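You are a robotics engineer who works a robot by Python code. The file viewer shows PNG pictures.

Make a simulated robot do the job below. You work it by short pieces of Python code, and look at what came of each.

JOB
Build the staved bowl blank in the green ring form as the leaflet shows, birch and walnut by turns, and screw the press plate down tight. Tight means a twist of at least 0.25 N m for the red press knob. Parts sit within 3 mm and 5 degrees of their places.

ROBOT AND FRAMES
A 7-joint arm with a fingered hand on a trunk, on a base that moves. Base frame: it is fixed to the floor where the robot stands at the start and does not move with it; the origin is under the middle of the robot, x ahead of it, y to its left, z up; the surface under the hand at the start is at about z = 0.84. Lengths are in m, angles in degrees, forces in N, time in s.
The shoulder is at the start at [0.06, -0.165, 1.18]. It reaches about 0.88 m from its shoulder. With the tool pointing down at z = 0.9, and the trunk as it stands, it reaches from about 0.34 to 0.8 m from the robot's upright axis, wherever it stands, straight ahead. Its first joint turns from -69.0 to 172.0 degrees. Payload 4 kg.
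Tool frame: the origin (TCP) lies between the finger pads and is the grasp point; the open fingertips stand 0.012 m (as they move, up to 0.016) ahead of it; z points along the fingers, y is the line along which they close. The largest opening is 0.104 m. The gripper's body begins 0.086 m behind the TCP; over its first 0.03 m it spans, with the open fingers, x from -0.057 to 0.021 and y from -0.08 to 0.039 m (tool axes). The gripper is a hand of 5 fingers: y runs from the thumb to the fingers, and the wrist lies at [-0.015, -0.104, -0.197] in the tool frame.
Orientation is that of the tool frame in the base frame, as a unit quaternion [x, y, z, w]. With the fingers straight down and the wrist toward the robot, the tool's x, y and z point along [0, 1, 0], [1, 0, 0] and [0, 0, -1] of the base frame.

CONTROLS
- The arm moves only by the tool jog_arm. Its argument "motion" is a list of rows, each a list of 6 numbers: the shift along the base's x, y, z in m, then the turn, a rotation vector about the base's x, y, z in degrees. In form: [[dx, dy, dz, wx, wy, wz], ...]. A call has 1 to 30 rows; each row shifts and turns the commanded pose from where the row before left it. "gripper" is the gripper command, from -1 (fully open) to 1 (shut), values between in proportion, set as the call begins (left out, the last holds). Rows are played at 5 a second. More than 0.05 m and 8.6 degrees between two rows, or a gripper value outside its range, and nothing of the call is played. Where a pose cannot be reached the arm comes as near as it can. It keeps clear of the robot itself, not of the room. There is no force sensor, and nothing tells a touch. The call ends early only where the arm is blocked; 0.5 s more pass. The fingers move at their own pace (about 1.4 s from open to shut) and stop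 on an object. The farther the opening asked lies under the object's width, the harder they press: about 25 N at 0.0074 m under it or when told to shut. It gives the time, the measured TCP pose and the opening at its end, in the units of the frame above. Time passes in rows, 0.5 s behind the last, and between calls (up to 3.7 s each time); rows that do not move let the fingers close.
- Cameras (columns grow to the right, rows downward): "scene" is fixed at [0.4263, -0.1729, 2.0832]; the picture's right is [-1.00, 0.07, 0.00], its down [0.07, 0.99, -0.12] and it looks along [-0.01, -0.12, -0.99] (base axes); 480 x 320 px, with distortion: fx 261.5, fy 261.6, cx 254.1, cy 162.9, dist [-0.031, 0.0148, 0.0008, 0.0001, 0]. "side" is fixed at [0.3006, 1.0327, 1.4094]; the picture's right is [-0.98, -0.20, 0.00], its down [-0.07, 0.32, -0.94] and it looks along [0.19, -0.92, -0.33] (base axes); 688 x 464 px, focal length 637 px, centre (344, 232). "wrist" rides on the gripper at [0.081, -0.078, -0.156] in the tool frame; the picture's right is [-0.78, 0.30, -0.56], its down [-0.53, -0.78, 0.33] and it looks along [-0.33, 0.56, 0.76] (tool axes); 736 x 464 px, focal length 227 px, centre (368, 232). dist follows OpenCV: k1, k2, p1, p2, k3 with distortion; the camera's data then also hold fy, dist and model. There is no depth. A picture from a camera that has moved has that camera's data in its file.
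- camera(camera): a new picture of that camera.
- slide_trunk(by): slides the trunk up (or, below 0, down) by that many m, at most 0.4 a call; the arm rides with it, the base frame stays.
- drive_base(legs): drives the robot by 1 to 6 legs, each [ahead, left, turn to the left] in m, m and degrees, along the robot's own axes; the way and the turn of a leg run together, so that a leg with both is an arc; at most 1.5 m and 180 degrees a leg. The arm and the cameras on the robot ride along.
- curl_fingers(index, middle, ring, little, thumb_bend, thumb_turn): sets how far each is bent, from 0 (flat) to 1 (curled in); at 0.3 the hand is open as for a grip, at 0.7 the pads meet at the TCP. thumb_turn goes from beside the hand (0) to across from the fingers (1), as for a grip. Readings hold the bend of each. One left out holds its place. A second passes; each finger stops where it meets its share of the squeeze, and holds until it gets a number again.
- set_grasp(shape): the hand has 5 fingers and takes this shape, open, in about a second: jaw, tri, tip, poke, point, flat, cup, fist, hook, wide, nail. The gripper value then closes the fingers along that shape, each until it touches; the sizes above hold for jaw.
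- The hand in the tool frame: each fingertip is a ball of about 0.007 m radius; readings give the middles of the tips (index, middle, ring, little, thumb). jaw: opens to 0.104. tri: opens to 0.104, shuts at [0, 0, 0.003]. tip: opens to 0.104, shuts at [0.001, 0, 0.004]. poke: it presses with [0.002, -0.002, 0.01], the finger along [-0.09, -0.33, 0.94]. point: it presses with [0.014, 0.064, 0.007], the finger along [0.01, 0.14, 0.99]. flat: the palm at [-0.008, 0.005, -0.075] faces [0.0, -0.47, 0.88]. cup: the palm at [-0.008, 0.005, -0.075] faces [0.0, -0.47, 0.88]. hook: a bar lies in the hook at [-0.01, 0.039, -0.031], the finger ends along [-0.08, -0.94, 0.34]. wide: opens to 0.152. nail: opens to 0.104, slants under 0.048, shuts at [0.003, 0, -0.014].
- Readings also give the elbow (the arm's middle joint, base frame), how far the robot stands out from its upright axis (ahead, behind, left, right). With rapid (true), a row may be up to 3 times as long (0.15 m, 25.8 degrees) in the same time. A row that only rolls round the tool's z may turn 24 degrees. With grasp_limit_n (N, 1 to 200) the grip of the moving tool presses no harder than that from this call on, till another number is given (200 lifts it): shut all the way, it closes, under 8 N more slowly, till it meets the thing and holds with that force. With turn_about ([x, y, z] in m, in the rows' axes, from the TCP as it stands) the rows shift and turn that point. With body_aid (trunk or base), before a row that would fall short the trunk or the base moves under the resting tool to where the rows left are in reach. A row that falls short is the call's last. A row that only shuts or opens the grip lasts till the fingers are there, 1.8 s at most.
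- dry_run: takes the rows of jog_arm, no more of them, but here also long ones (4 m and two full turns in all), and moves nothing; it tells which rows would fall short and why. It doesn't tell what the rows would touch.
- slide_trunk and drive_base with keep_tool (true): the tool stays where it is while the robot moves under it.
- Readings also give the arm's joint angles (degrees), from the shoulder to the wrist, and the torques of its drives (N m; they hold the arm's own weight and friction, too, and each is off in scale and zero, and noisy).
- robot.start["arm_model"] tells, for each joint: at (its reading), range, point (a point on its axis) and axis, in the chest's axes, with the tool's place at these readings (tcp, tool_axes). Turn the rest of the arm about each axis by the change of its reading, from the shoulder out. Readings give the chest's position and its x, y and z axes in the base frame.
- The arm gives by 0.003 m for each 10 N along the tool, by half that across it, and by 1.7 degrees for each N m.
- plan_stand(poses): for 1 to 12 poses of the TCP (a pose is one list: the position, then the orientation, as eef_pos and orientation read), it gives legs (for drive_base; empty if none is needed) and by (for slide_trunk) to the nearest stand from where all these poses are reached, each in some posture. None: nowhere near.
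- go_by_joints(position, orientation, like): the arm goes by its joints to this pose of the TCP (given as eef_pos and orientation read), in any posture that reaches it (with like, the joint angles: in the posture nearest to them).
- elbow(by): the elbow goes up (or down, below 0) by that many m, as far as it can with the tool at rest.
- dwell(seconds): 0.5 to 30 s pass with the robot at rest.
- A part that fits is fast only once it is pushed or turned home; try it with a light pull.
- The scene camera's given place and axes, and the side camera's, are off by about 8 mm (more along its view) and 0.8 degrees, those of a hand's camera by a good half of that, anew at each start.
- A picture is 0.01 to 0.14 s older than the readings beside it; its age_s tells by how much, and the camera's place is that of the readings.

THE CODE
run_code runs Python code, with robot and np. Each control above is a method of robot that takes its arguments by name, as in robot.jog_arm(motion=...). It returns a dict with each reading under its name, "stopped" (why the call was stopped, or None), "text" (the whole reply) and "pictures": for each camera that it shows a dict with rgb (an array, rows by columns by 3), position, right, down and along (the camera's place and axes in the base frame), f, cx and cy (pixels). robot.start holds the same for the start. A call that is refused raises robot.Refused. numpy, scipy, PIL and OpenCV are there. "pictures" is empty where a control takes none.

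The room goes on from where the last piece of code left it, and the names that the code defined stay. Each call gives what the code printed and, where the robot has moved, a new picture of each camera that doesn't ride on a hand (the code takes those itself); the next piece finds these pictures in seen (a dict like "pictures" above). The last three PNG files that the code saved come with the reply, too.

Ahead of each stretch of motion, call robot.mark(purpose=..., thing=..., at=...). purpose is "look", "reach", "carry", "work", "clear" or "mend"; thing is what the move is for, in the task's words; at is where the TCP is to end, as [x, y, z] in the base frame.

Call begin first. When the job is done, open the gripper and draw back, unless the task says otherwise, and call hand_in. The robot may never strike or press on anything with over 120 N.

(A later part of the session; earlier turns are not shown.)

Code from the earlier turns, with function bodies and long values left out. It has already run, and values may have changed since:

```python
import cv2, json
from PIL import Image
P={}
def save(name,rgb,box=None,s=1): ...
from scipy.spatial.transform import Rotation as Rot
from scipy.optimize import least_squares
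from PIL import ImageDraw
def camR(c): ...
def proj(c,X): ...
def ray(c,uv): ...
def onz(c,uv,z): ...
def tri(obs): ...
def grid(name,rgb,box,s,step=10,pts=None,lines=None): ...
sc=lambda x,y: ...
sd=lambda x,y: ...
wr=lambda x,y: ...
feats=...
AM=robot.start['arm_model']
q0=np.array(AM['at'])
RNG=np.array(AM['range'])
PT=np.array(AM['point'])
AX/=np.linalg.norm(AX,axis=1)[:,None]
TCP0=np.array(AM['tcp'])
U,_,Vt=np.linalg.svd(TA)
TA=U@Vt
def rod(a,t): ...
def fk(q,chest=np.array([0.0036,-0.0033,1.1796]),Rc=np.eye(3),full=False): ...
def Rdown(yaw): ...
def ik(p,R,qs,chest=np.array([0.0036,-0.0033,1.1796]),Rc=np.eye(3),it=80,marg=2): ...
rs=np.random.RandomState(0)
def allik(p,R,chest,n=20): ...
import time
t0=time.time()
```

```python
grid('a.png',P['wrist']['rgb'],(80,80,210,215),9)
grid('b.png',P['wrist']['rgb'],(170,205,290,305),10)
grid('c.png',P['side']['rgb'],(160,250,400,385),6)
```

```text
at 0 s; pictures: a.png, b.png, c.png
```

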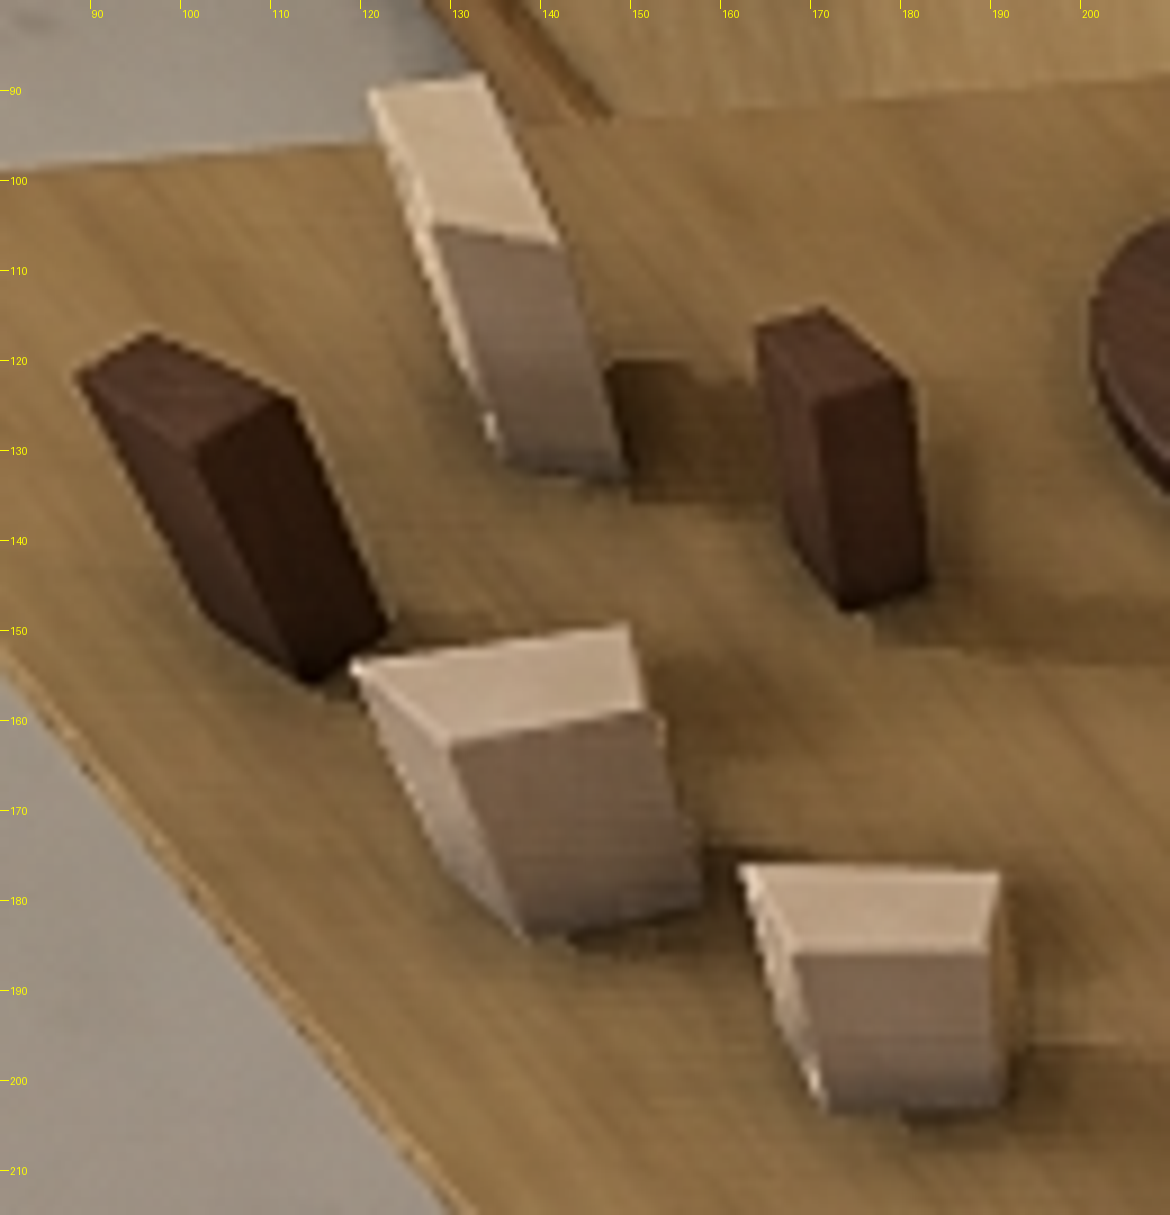

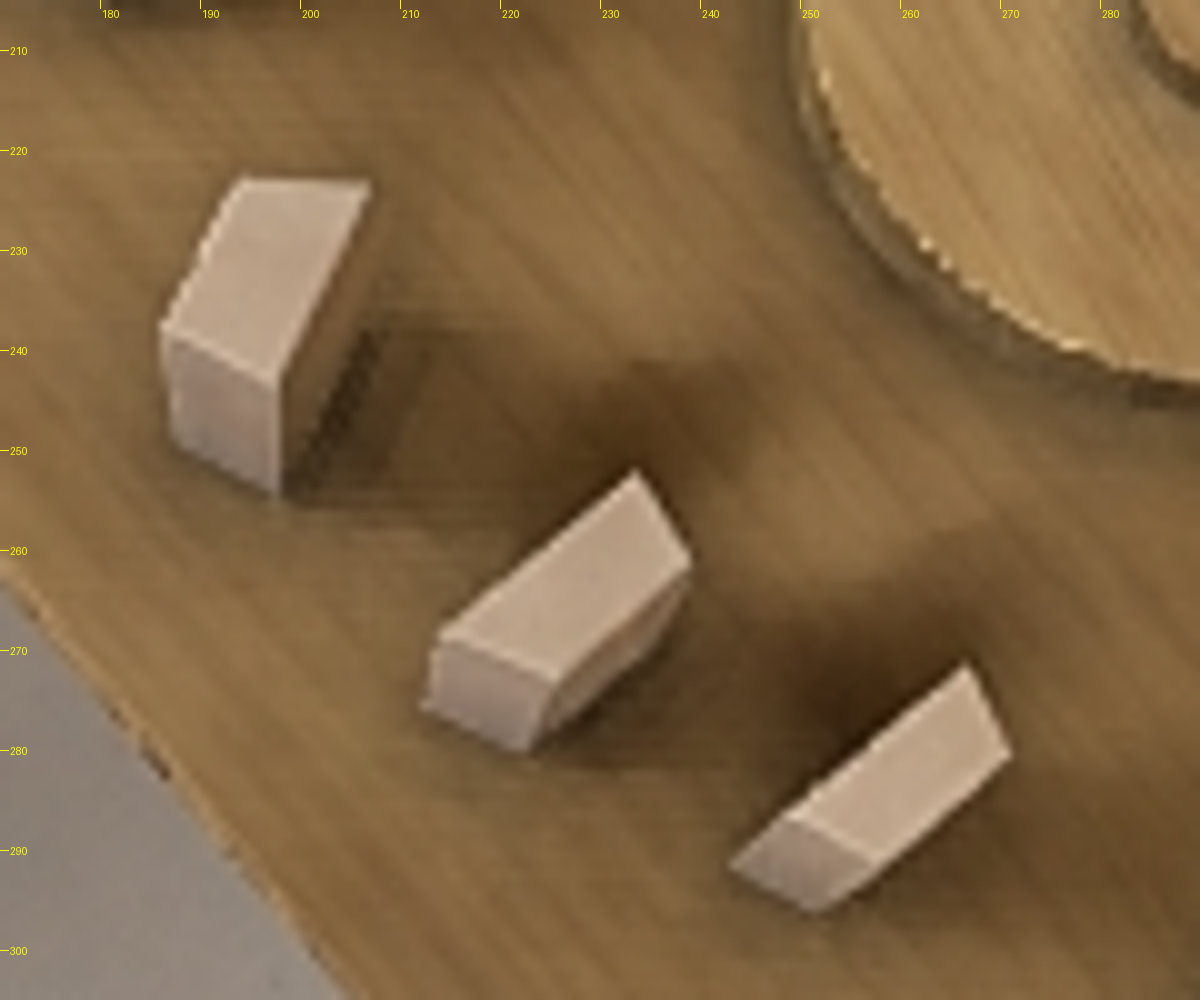

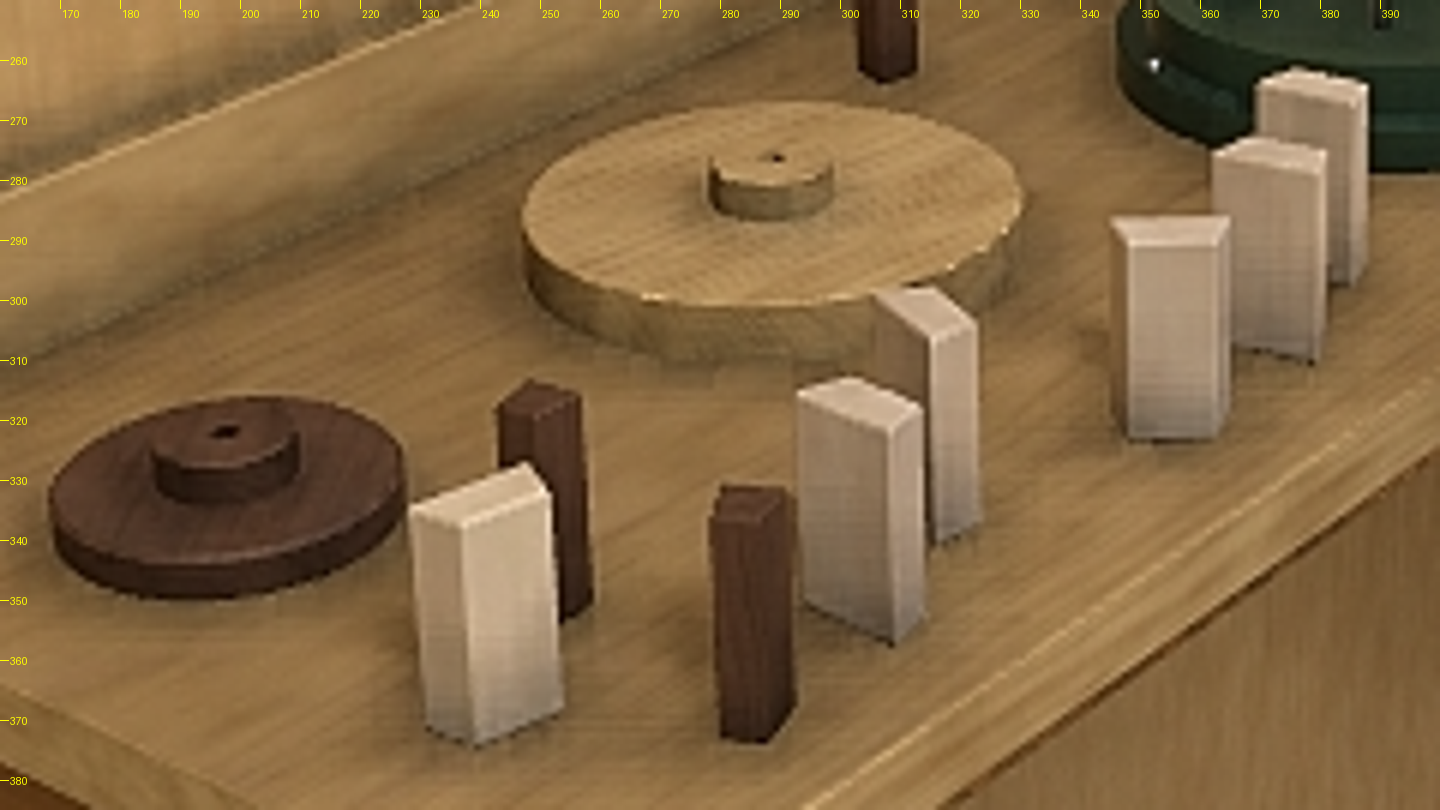

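```python
A=lambda x,y:(80+x/9,80+y/9); B=lambda x,y:(170+x/10,205+y/10)
tops={'B1':[A(368,90),A(481,73),A(560,245),A(432,226)],
'W1':[A(74,373),A(152,333),A(293,397),A(196,450)],
'W2':[A(754,327),A(822,307),A(908,378),A(816,404)],
'B2':[A(349,664),A(629,623),A(645,708),A(447,745)],
'B3':[A(738,865),A(1001,873),A(984,953),A(792,953)],
'B4':[B(240,177),B(373,181),B(277,378),B(159,324)],
'B5':[B(636,468),B(693,562),B(553,682),B(437,637)],
'B6':[B(966,661),B(1013,754),B(878,864),B(786,814)]}
for k,v in tops.items():
    X=np.array([onz(P['wrist'],uv,0.912) for uv in v])
    e=np.roll(X,-1,0)-X
    print(k,X.mean(0),np.round(np.linalg.norm(e,axis=1)*1000,1),np.round(np.degrees(np.arctan2(e[:,1],e[:,0]))))
# heights from vertical edges
for t,b in [(A(196,450),A(312,686)),(A(816,404),A(845,612)),(A(560,245),A(627,482)),(A(447,745),A(527,938))]:
    Xb=onz(P['wrist'],b,0.842)
    f=lambda h:(proj(P['wrist'],Xb+[0,0,h[0]])[0]-t)
    r=least_squares(f,[0.06]);print(r.x,r.fun)
C=lambda x,y:(160+x/6,250+y/6)
for t,b in [(C(463,530),C(472,746)),(C(890,430),C(893,645)),(C(1130,245),C(1127,441))]:
    Xb=onz(P['side'],b,0.842)
    f=lambda h:(proj(P['side'],Xb+[0,0,h[0]])[0]-t)
    r=least_squares(f,[0.06]);print(Xb,r.x,r.fun)
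grid('a.png',P['wrist']['rgb'],(190,90,340,255),7)
grid('b.png',P['wrist']['rgb'],(330,220,420,464),5)
grid('c.png',P['side']['rgb'],(290,180,530,275),6)
```

```text
B1 [0.6639 0.1559 0.912 ] [17.8 38.2 17.  29.3] [ -18. -126.  133.   54.]
W1 [0.5948 0.1448 0.912 ] [13.5 18.5 17.7 18.2] [ -0. -80. 179.  87.]
W2 [0.6719 0.0977 0.912 ] [13.1 18.6 17.7 18. ] [-14. -99. 163.  67.]
B2 [0.5794 0.0808 0.912 ] [37.9 17.7 27.5 18.4] [ -29. -136.  152.   77.]
B3 [0.5763 0.0183 0.912 ] [37.8 17.8 27.5 18.6] [ -49. -153.  132.   60.]
B4 [ 0.5172 -0.0527  0.912 ] [17.8 36.7 17.7 27.2] [ -56. -166.   92.   13.]
B5 [ 0.4944 -0.1205  0.912 ] [18.9 27.9 18.1 39.2] [-121.  166.   95.  -13.]
B6 [ 0.491  -0.1817  0.912 ] [18.8 28.2 17.2 38.1] [-125.  159.   87.  -18.]
[0.0681] [-0.2143  0.1075]
[0.0668] [-0.38    0.0594]
[0.0682] [ 0.3782 -0.1011]
[0.0672] [-0.3674  0.1598]
[0.6591 0.1691 0.842 ] [0.0668] [-0.7318  0.0454]
[0.5594 0.0929 0.842 ] [0.0691] [-0.2354  0.0048]
[ 0.5186 -0.0457  0.842 ] [0.0687] [-0.4287 -0.0009]
at 0 s; pictures: a.png, b.png, c.png
```

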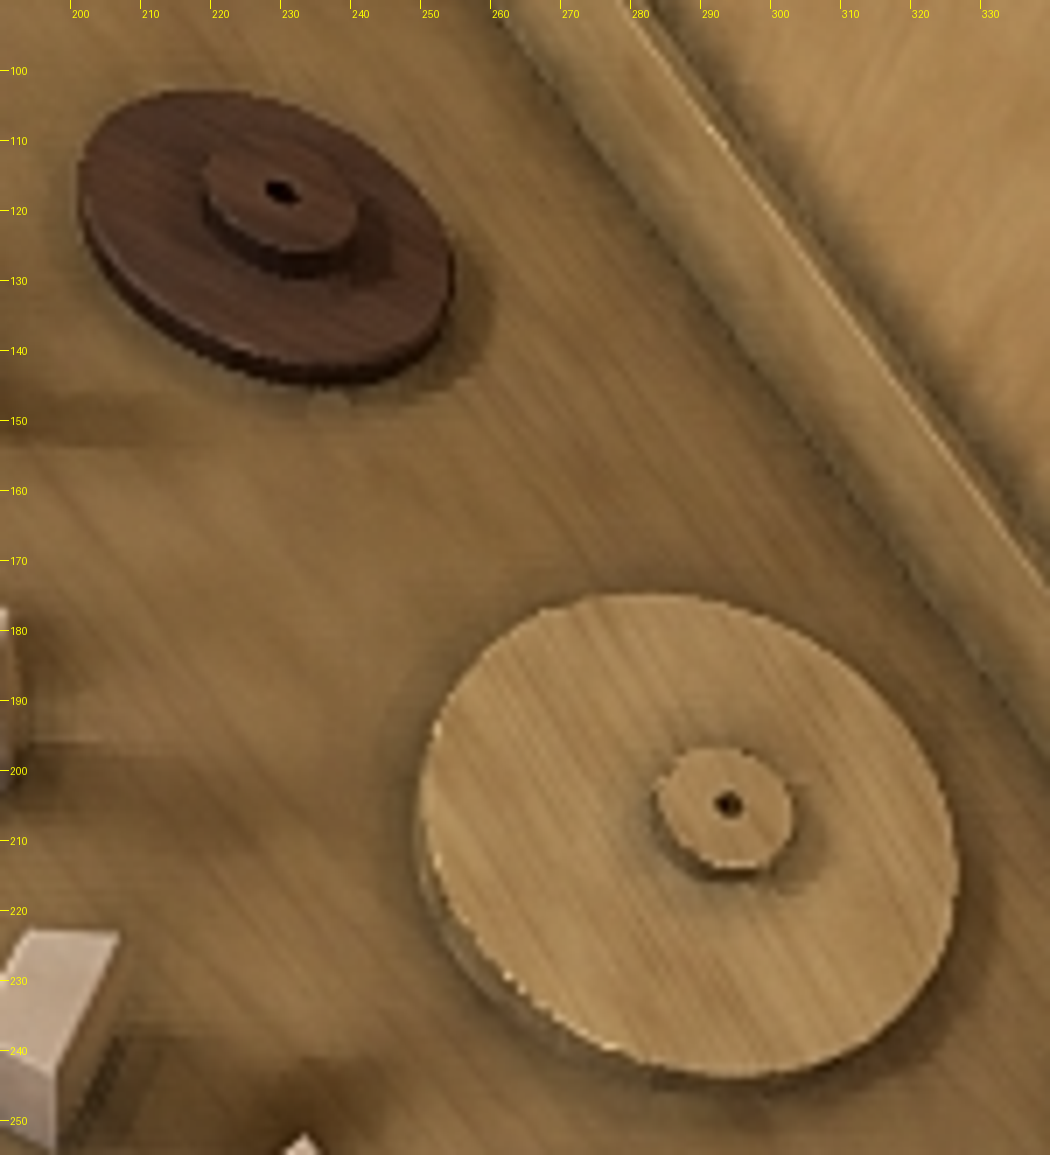

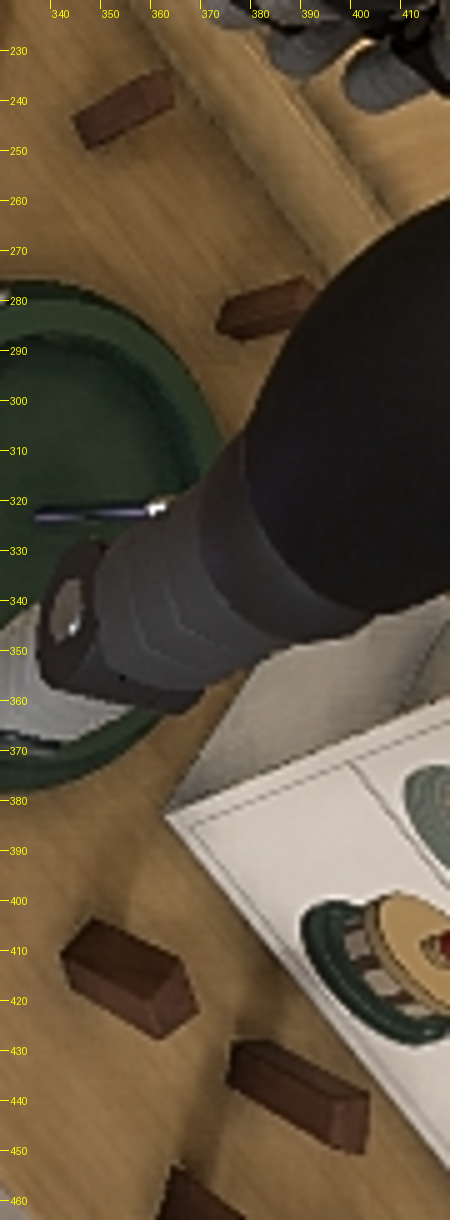

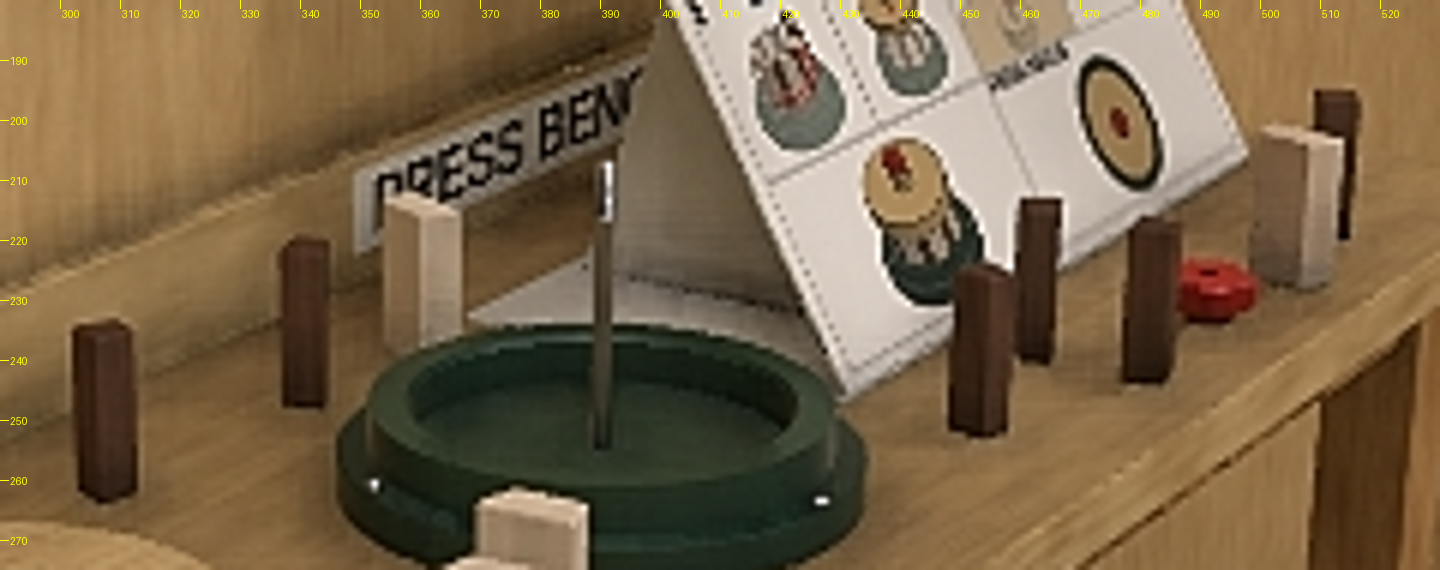

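```python
def Rtool(yaw,ty=0,tx=0):
    # ty>0: hand leans toward tool -x (vertical passes on the +x side); tx>0: hand leans toward tool -y (thumb side)
    return Rdown(yaw)@Rot.from_euler('x',-tx,degrees=True).as_matrix()@Rot.from_euler('y',ty,degrees=True).as_matrix()
print(Rtool(0,25)@np.array([0,0,-1]),Rtool(0,0,20)@np.array([0,0,-1]))
def best(p,R,cz,n=12,flip=True):
    ch=np.array([0.0036,-0.0033,cz]);L=[]
    for k in range(n):
        s=np.array([rs.uniform(0,80),rs.uniform(0,70),rs.uniform(-100,0),80,rs.uniform(0,100),-60,rs.uniform(-60,60)])
        q,ok=ik(np.array(p),R,s,ch)
        if ok and (q[5]<0)==flip: L.append(q)
    if not L: return None
    mg=[np.min(np.minimum(q-RNG[:,0],RNG[:,1]-q)) for q in L];return L[int(np.argmax(mg))],max(mg)
for cz in [1.18,1.28]:
  for y in [-30,0,20,40,60]:
    for nm,p in [('disc',[0.78,0.061,0.865]),('ring',[0.487,-0.37,0.885])]:
        b=best(p,Rtool(y,25),cz)
        print(cz,y,nm,None if b is None else (np.round(b[0]),round(b[1])))
```

```text
[ 0.     -0.4226  0.9063] [-0.342   0.      0.9397]
1.18 -30 disc (array([ 71.,   2., -77.,  43.,  35., -54.,  91.]), 25)
1.18 -30 ring (array([ 28.,  92., -52., 114.,  47., -31.,  87.]), 30)
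1.18 0 disc (array([ 73.,   4., -78.,  33.,  73., -38.,  37.]), 27)
1.18 0 ring (array([ 50.,  89., -71.,  99., 112., -30.,   2.]), 45)
1.18 20 disc None
1.18 20 ring (array([ 13.,  74., -18.,  87., 111., -58., -21.]), 53)
1.18 40 disc None
1.18 40 ring (array([ 37.,  70., -39.,  75., 117., -74., -42.]), 41)
1.18 60 disc None
1.18 60 ring (array([ 61.,  65., -67.,  62., 125., -86., -61.]), 29)
1.28 -30 disc (array([ 65.,  -9., -74.,  18.,  30., -37.,  86.]), 14)
1.28 -30 ring (array([ 18.,  82., -53., 105.,  28., -25.,  98.]), 39)
1.28 0 disc None
1.28 0 ring (array([  3.,  73., -25.,  90., 102., -31.,  -4.]), 54)
1.28 20 disc None
1.28 20 ring (array([ 13.,  65., -24.,  78., 109., -54., -31.]), 55)
1.28 40 disc None
1.28 40 ring (array([ 31.,  61., -39.,  64., 115., -70., -52.]), 45)
1.28 60 disc None
1.28 60 ring (array([ 52.,  57., -65.,  50., 123., -82., -71.]), 33)
at 0 s; pictures: none, as the robot has not moved
```

```python
NB=np.array([0.909,-0.417,0]);UB=np.array([-0.417,-0.909,0]);CF=np.array([0.5986,0.257,0.842])
def depth(p): return (np.array(p)-CF)@NB
def swing(qa,qb,ch=np.array([0.0036,-0.0033,1.1796]),v=False):
    pa=fk(qa,ch)[0];pb=fk(qb,ch)[0];out=[]
    for s in np.linspace(0,1,21):
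        p,R=fk(qa+(qb-qa)*s,ch);t=np.clip((p-pa)@(pb-pa)/((pb-pa)@(pb-pa)),0,1)
        out.append((np.linalg.norm(p-pa-t*(pb-pa)),p[2],depth(p),np.degrees(np.arccos(-R[2,2]))))
        if v: print(round(s,2),p,np.round(out[-1],3))
    o=np.array(out);return o[:,0].max(),o[:,1].min(),o[:,2].max(),o[:,3].max()
for p in [[0.62,-0.03,1.08],[0.66,0.0,1.03],[0.55,-0.1,1.1]]:
  for y,ty in [(0,0),(0,25),(30,0)]:
    L=[q for q in allik(np.array(p),Rtool(y,ty),np.array([0.0036,-0.0033,1.1796]),25) if q[5]<0]
    L.sort(key=lambda q:swing(q0,q)[0])
    for q in L[:2]: print(p,y,ty,np.round(q),np.round(swing(q0,q),3))
print(robot.dry_run(motion=[[0.31,0.29,-0.25,0,0,0]])['text'])
```

```text
[0.62, -0.03, 1.08] 0 0 [ 117.   28. -111.   94.   79.  -65.   70.] [  0.349   1.08    0.155 130.379]
[0.62, -0.03, 1.08] 0 0 [ 81.  26. -61.  94.  50. -96.  55.] [  0.364   1.08    0.231 156.01 ]
[0.62, -0.03, 1.08] 0 25 [-60. 141.  61.  98.  87. -40.  74.] [  0.228   1.08    0.247 123.324]
[0.62, -0.03, 1.08] 0 25 [ 81.  40. -66.  98.  66. -70.  65.] [  0.326   1.08    0.207 145.346]
[0.62, -0.03, 1.08] 30 0 [101.  36. -89.  91.  82. -64.  29.] [  0.344   1.08    0.203 143.141]
[0.62, -0.03, 1.08] 30 0 [ 82.  32. -62.  91.  68. -80.  24.] [  0.355   1.08    0.241 155.17 ]
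[0.66, 0.0, 1.03] 0 0 [ 98.  24. -93.  84.  64. -73.  65.] [  0.346   1.03    0.207 137.661]
[0.66, 0.0, 1.03] 0 0 [ 121.   15. -130.   84.   88.  -48.   72.] [  0.349   1.03    0.163 119.284]
[0.66, 0.0, 1.03] 0 25 [ 116.   28. -126.   89.   88.  -30.   75.] [  0.311   1.03    0.163 116.334]
[0.66, 0.0, 1.03] 0 25 [ 117.   28. -127.   89.   89.  -30.   75.] [  0.312   1.03    0.163 115.942]
[0.66, 0.0, 1.03] 30 0 [ 67.  17. -44.  81.  49. -86.  13.] [  0.361   1.03    0.294 162.949]
[0.66, 0.0, 1.03] 30 0 [ 59.   5. -23.  81.  31. -96.   1.] [  0.374   1.03    0.316 172.195]
[0.55, -0.1, 1.1] 0 0 [-40. 143.  48. 112.  88. -54.  72.] [  0.226   1.1     0.208 127.287]
[0.55, -0.1, 1.1] 0 0 [-48. 139.  58. 112.  83. -62.  71.] [  0.242   1.1     0.217 131.514]
[0.55, -0.1, 1.1] 0 25 [-28. 145.  22. 113. 115. -17.  59.] [  0.164   1.1     0.169 120.079]
[0.55, -0.1, 1.1] 0 25 [-28. 145.  22. 113. 115. -17.  59.] [  0.164   1.1     0.169 120.163]
[0.55, -0.1, 1.1] 30 0 [-33. 145.  33. 108. 118. -31.  20.] [  0.223   1.1     0.215 131.166]
[0.55, -0.1, 1.1] 30 0 [-34. 144.  36. 108. 115. -33.  21.] [  0.224   1.1     0.216 131.438]
every row is in reach
fingertips at the last pose, as now bent (base frame): [[0.837, 0.069, 0.943], [0.838, 0.052, 0.942], [0.838, 0.035, 0.946], [0.836, 0.02, 0.965], [0.72, 0.063, 0.944]]
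at 0 s; pictures: scene, side
```

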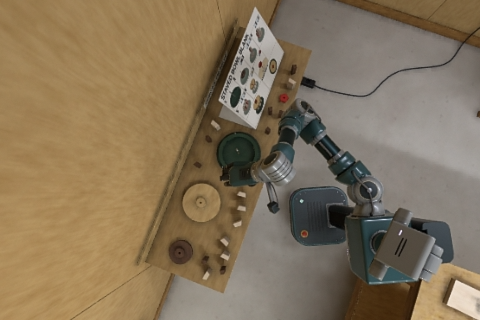

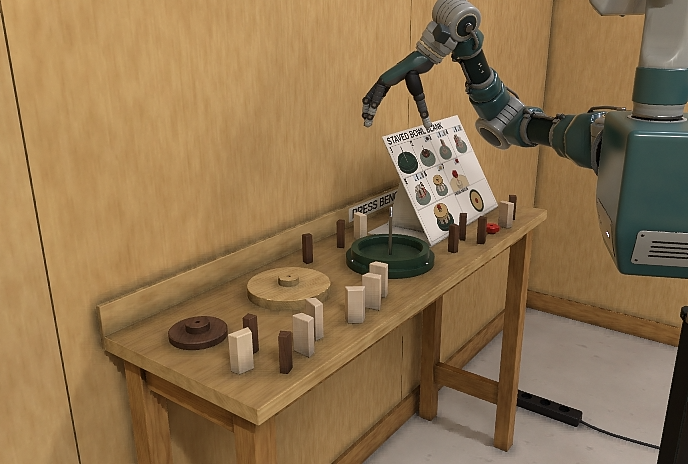

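```python
CMD={'p':np.array(robot.start['eef_pos'],float),'R':Rdown(0)}
VIEWS=[];LAST={'r':robot.start}
def pose(r): return np.array(r['eef_pos'],float),Rot.from_quat(r['orientation']).as_matrix()
def rep(r):
    LAST['r']=r;p,R=pose(r)
    print('t',r['t'],'p',p,'err mm',np.round((p-CMD['p'])*1000,1),'deg',np.round(np.degrees(Rot.from_matrix(R@CMD['R'].T).as_rotvec()),2),'w',r['gripper_width'],'q',r['joint angles'],'chest',r['chest position'][2],'stopped',r['stopped'])
def mkrows(wps,v=0.04,w=7.5,p0=None,R0=None,ease=True):
    ps=[CMD['p'] if p0 is None else p0]+[np.array(x[0],float) for x in wps];Rs=[CMD['R'] if R0 is None else R0]
    for x in wps: Rs.append(Rs[-1] if x[1] is None else x[1])
    rows=[]
    for i in range(len(wps)):
        vi=wps[i][2] if len(wps[i])>2 else v
        d=ps[i+1]-ps[i];rv=np.degrees(Rot.from_matrix(Rs[i+1]@Rs[i].T).as_rotvec())
        n=max(1,int(np.ceil(max(np.linalg.norm(d)/vi,np.linalg.norm(rv)/w)-1e-9)))
        rows+=[list(map(float,np.r_[d/n,rv/n]))]*n
    return rows,ps[-1],Rs[-1]
def go(wps,v=0.04,w=7.5,dry=True,**kw):
    rows,p,R=mkrows(wps,v,w)
    if dry:
        t=robot.dry_run(motion=rows[:30])['text']
        if not t.startswith('every row'): print('DRY:',t);return None
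    r=None
    for i in range(0,len(rows),30):
        r=robot.jog_arm(motion=rows[i:i+30],**kw)
        if r['stopped']: print(r['text']);break
    CMD['p']=p;CMD['R']=R;rep(r);return r
def snap(tag=''):
    r=robot.camera(camera='wrist');c=r['pictures']['wrist']
    rr=r if 'eef_pos' in r else LAST['r']
    v={'cam':c,'rgb':c['rgb'],'tag':tag,'read':pose(rr),'cmd':(CMD['p'].copy(),CMD['R'].copy()),'tips':np.array(rr['fingertips']),'w':rr['gripper_width'],'q':rr['joint angles']}
    VIEWS.append(v);return v
v=snap('start')
robot.mark(purpose='reach',thing='walnut base disc',at=[0.78,0.061,0.865])
r=robot.set_grasp(shape='tip');print(r['text'])
r=go([([0.62,-0.08,1.07],Rtool(-10,12))]);print(r['text'])
v=snap('mid1');save('a.png',v['rgb'],None,2)
```

```text
t: 0.9
eef_pos: [0.4702, -0.2287, 1.1956]
orientation: [0.707, 0.708, -0.001, -0.002]
gripper_width: 0.1037
shape: tip
bend: [0.31, 0.9, 0.92, 0.92, 0.3, 0.97]
fingertips: [[-0.0001, 0.0581, 0.0031], [-0.009, -0.004, -0.0422], [-0.0242, -0.0071, -0.05], [-0.0361, -0.0092, -0.0553], [0.0002, -0.0588, 0.002]]
joint angles: [82.2, 56.6, -36.2, 117.1, -105.2, 112.3, -133.7]
joint torques: [12.65, 1.05, 4.25, -2.18, -0.65, -0.54, -0.13]
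elbow: [0.2558, -0.4376, 1.1676]
trunk travel left (down, up): [-0.675, 0.235]
robot x, y, heading: [0.0015, 0.002, -0.3]
stands out: [0.537, 0.24, 0.24, 0.527]
chest position: [0.0036, -0.0033, 1.1796]
chest axes: [[1.0, 0.0, -0.0021], [0.0, 1.0, 0.0032], [0.0021, -0.0032, 1.0]]
t 3.4 p [ 0.6196 -0.0794  1.0712] err mm [-0.4  0.6  1.2] deg [-0.21 -0.18  0.19] w 0.1039 q [76.3, 36.3, -57.6, 100.6, -127.9, 90.2, -113.9] chest 1.1825 stopped None
t: 3.4
eef_pos: [0.6196, -0.0794, 1.0712]
orientation: [0.761, 0.641, 0.08, -0.065]
gripper_width: 0.1039
shape: tip
bend: [0.3, 0.93, 0.95, 0.96, 0.3, 0.97]
fingertips: [[0.0001, 0.0585, 0.0021], [-0.0089, -0.004, -0.0472], [-0.0253, -0.0064, -0.0552], [-0.0369, -0.0079, -0.0614], [0.0, -0.0606, 0.0019]]
joint angles: [76.3, 36.3, -57.6, 100.6, -127.9, 90.2, -113.9]
joint torques: [17.94, 0.56, 5.8, 0.27, -0.74, -0.45, -0.06]
elbow: [0.3381, -0.352, 1.1269]
joints allow a turn about the tool's z of: [130.0, -40.0]
trunk travel left (down, up): [-0.675, 0.235]
robot x, y, heading: [0.0015, 0.002, -0.3]
stands out: [0.687, 0.24, 0.24, 0.434]
chest position: [0.0043, -0.0016, 1.1825]
chest axes: [[1.0, 0.0, -0.0029], [0.0, 1.0, 0.0023], [0.0029, -0.0023, 1.0]]
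at 3 s; pictures: scene, side, a.png
```

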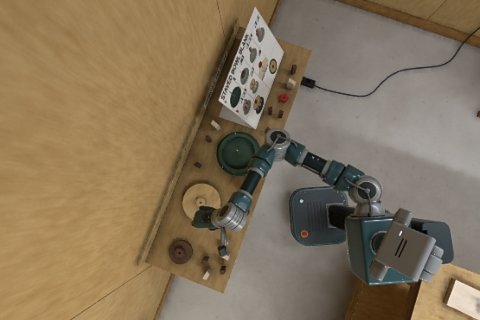

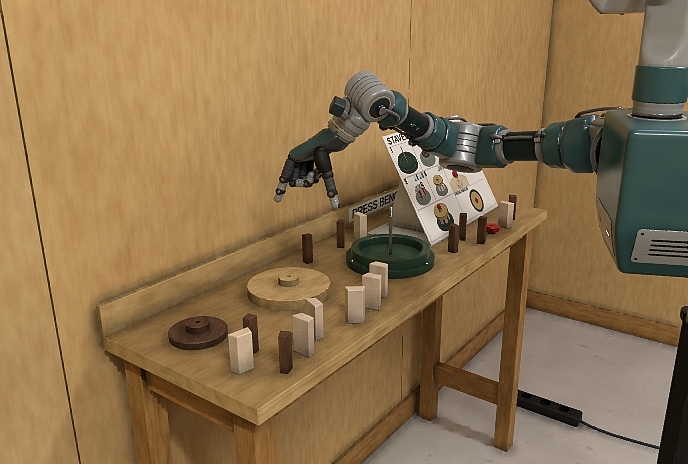

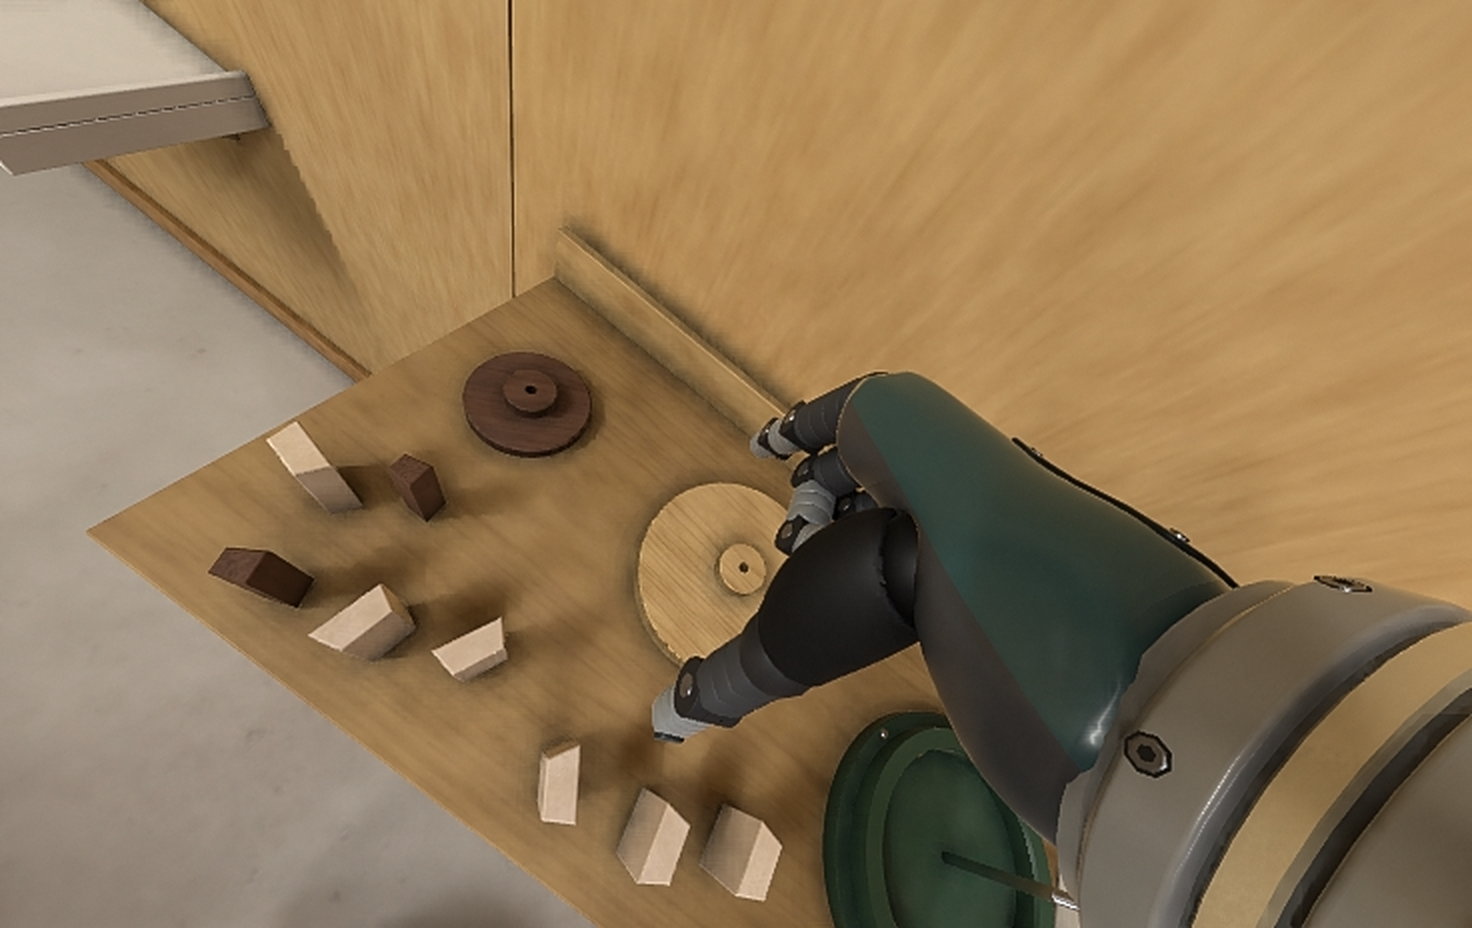

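```python
gv=lambda w: float(np.clip(1-2*w/0.104,-1,1))
r=go([([0.765,0.05,0.945],Rtool(-20,25))],gripper=gv(0.07))
print(r['fingertips'],r['bend'])
v=snap('predisc');save('a.png',v['rgb'],None,2)
save('b.png',r['pictures']['side']['rgb'],(130,130,400,400),4)
```

```text
t 5.2 p [0.7644 0.0543 0.9445] err mm [-0.6  4.3 -0.5] deg [0.01 0.27 0.37] w 0.0678 q [72.5, 9.8, -66.2, 58.3, -141.4, 61.7, -103.8] chest 1.1812 stopped None
[[0.0, 0.0419, 0.0042], [-0.0089, -0.004, -0.0472], [-0.0253, -0.0064, -0.0552], [-0.036, -0.0074, -0.0624], [-0.0004, -0.0425, 0.0026]] [0.43, 0.93, 0.95, 0.96, 0.43, 1.0]
Traceback (most recent call last):
  File "code11", line 6, in <module>
    save('b.png',r['pictures']['side']['rgb'],(130,130,400,400),4)
                 ~~~~~~~~~~~~~^^^^^^^^
KeyError: 'side'
at 5 s; pictures: scene, side, a.png
```

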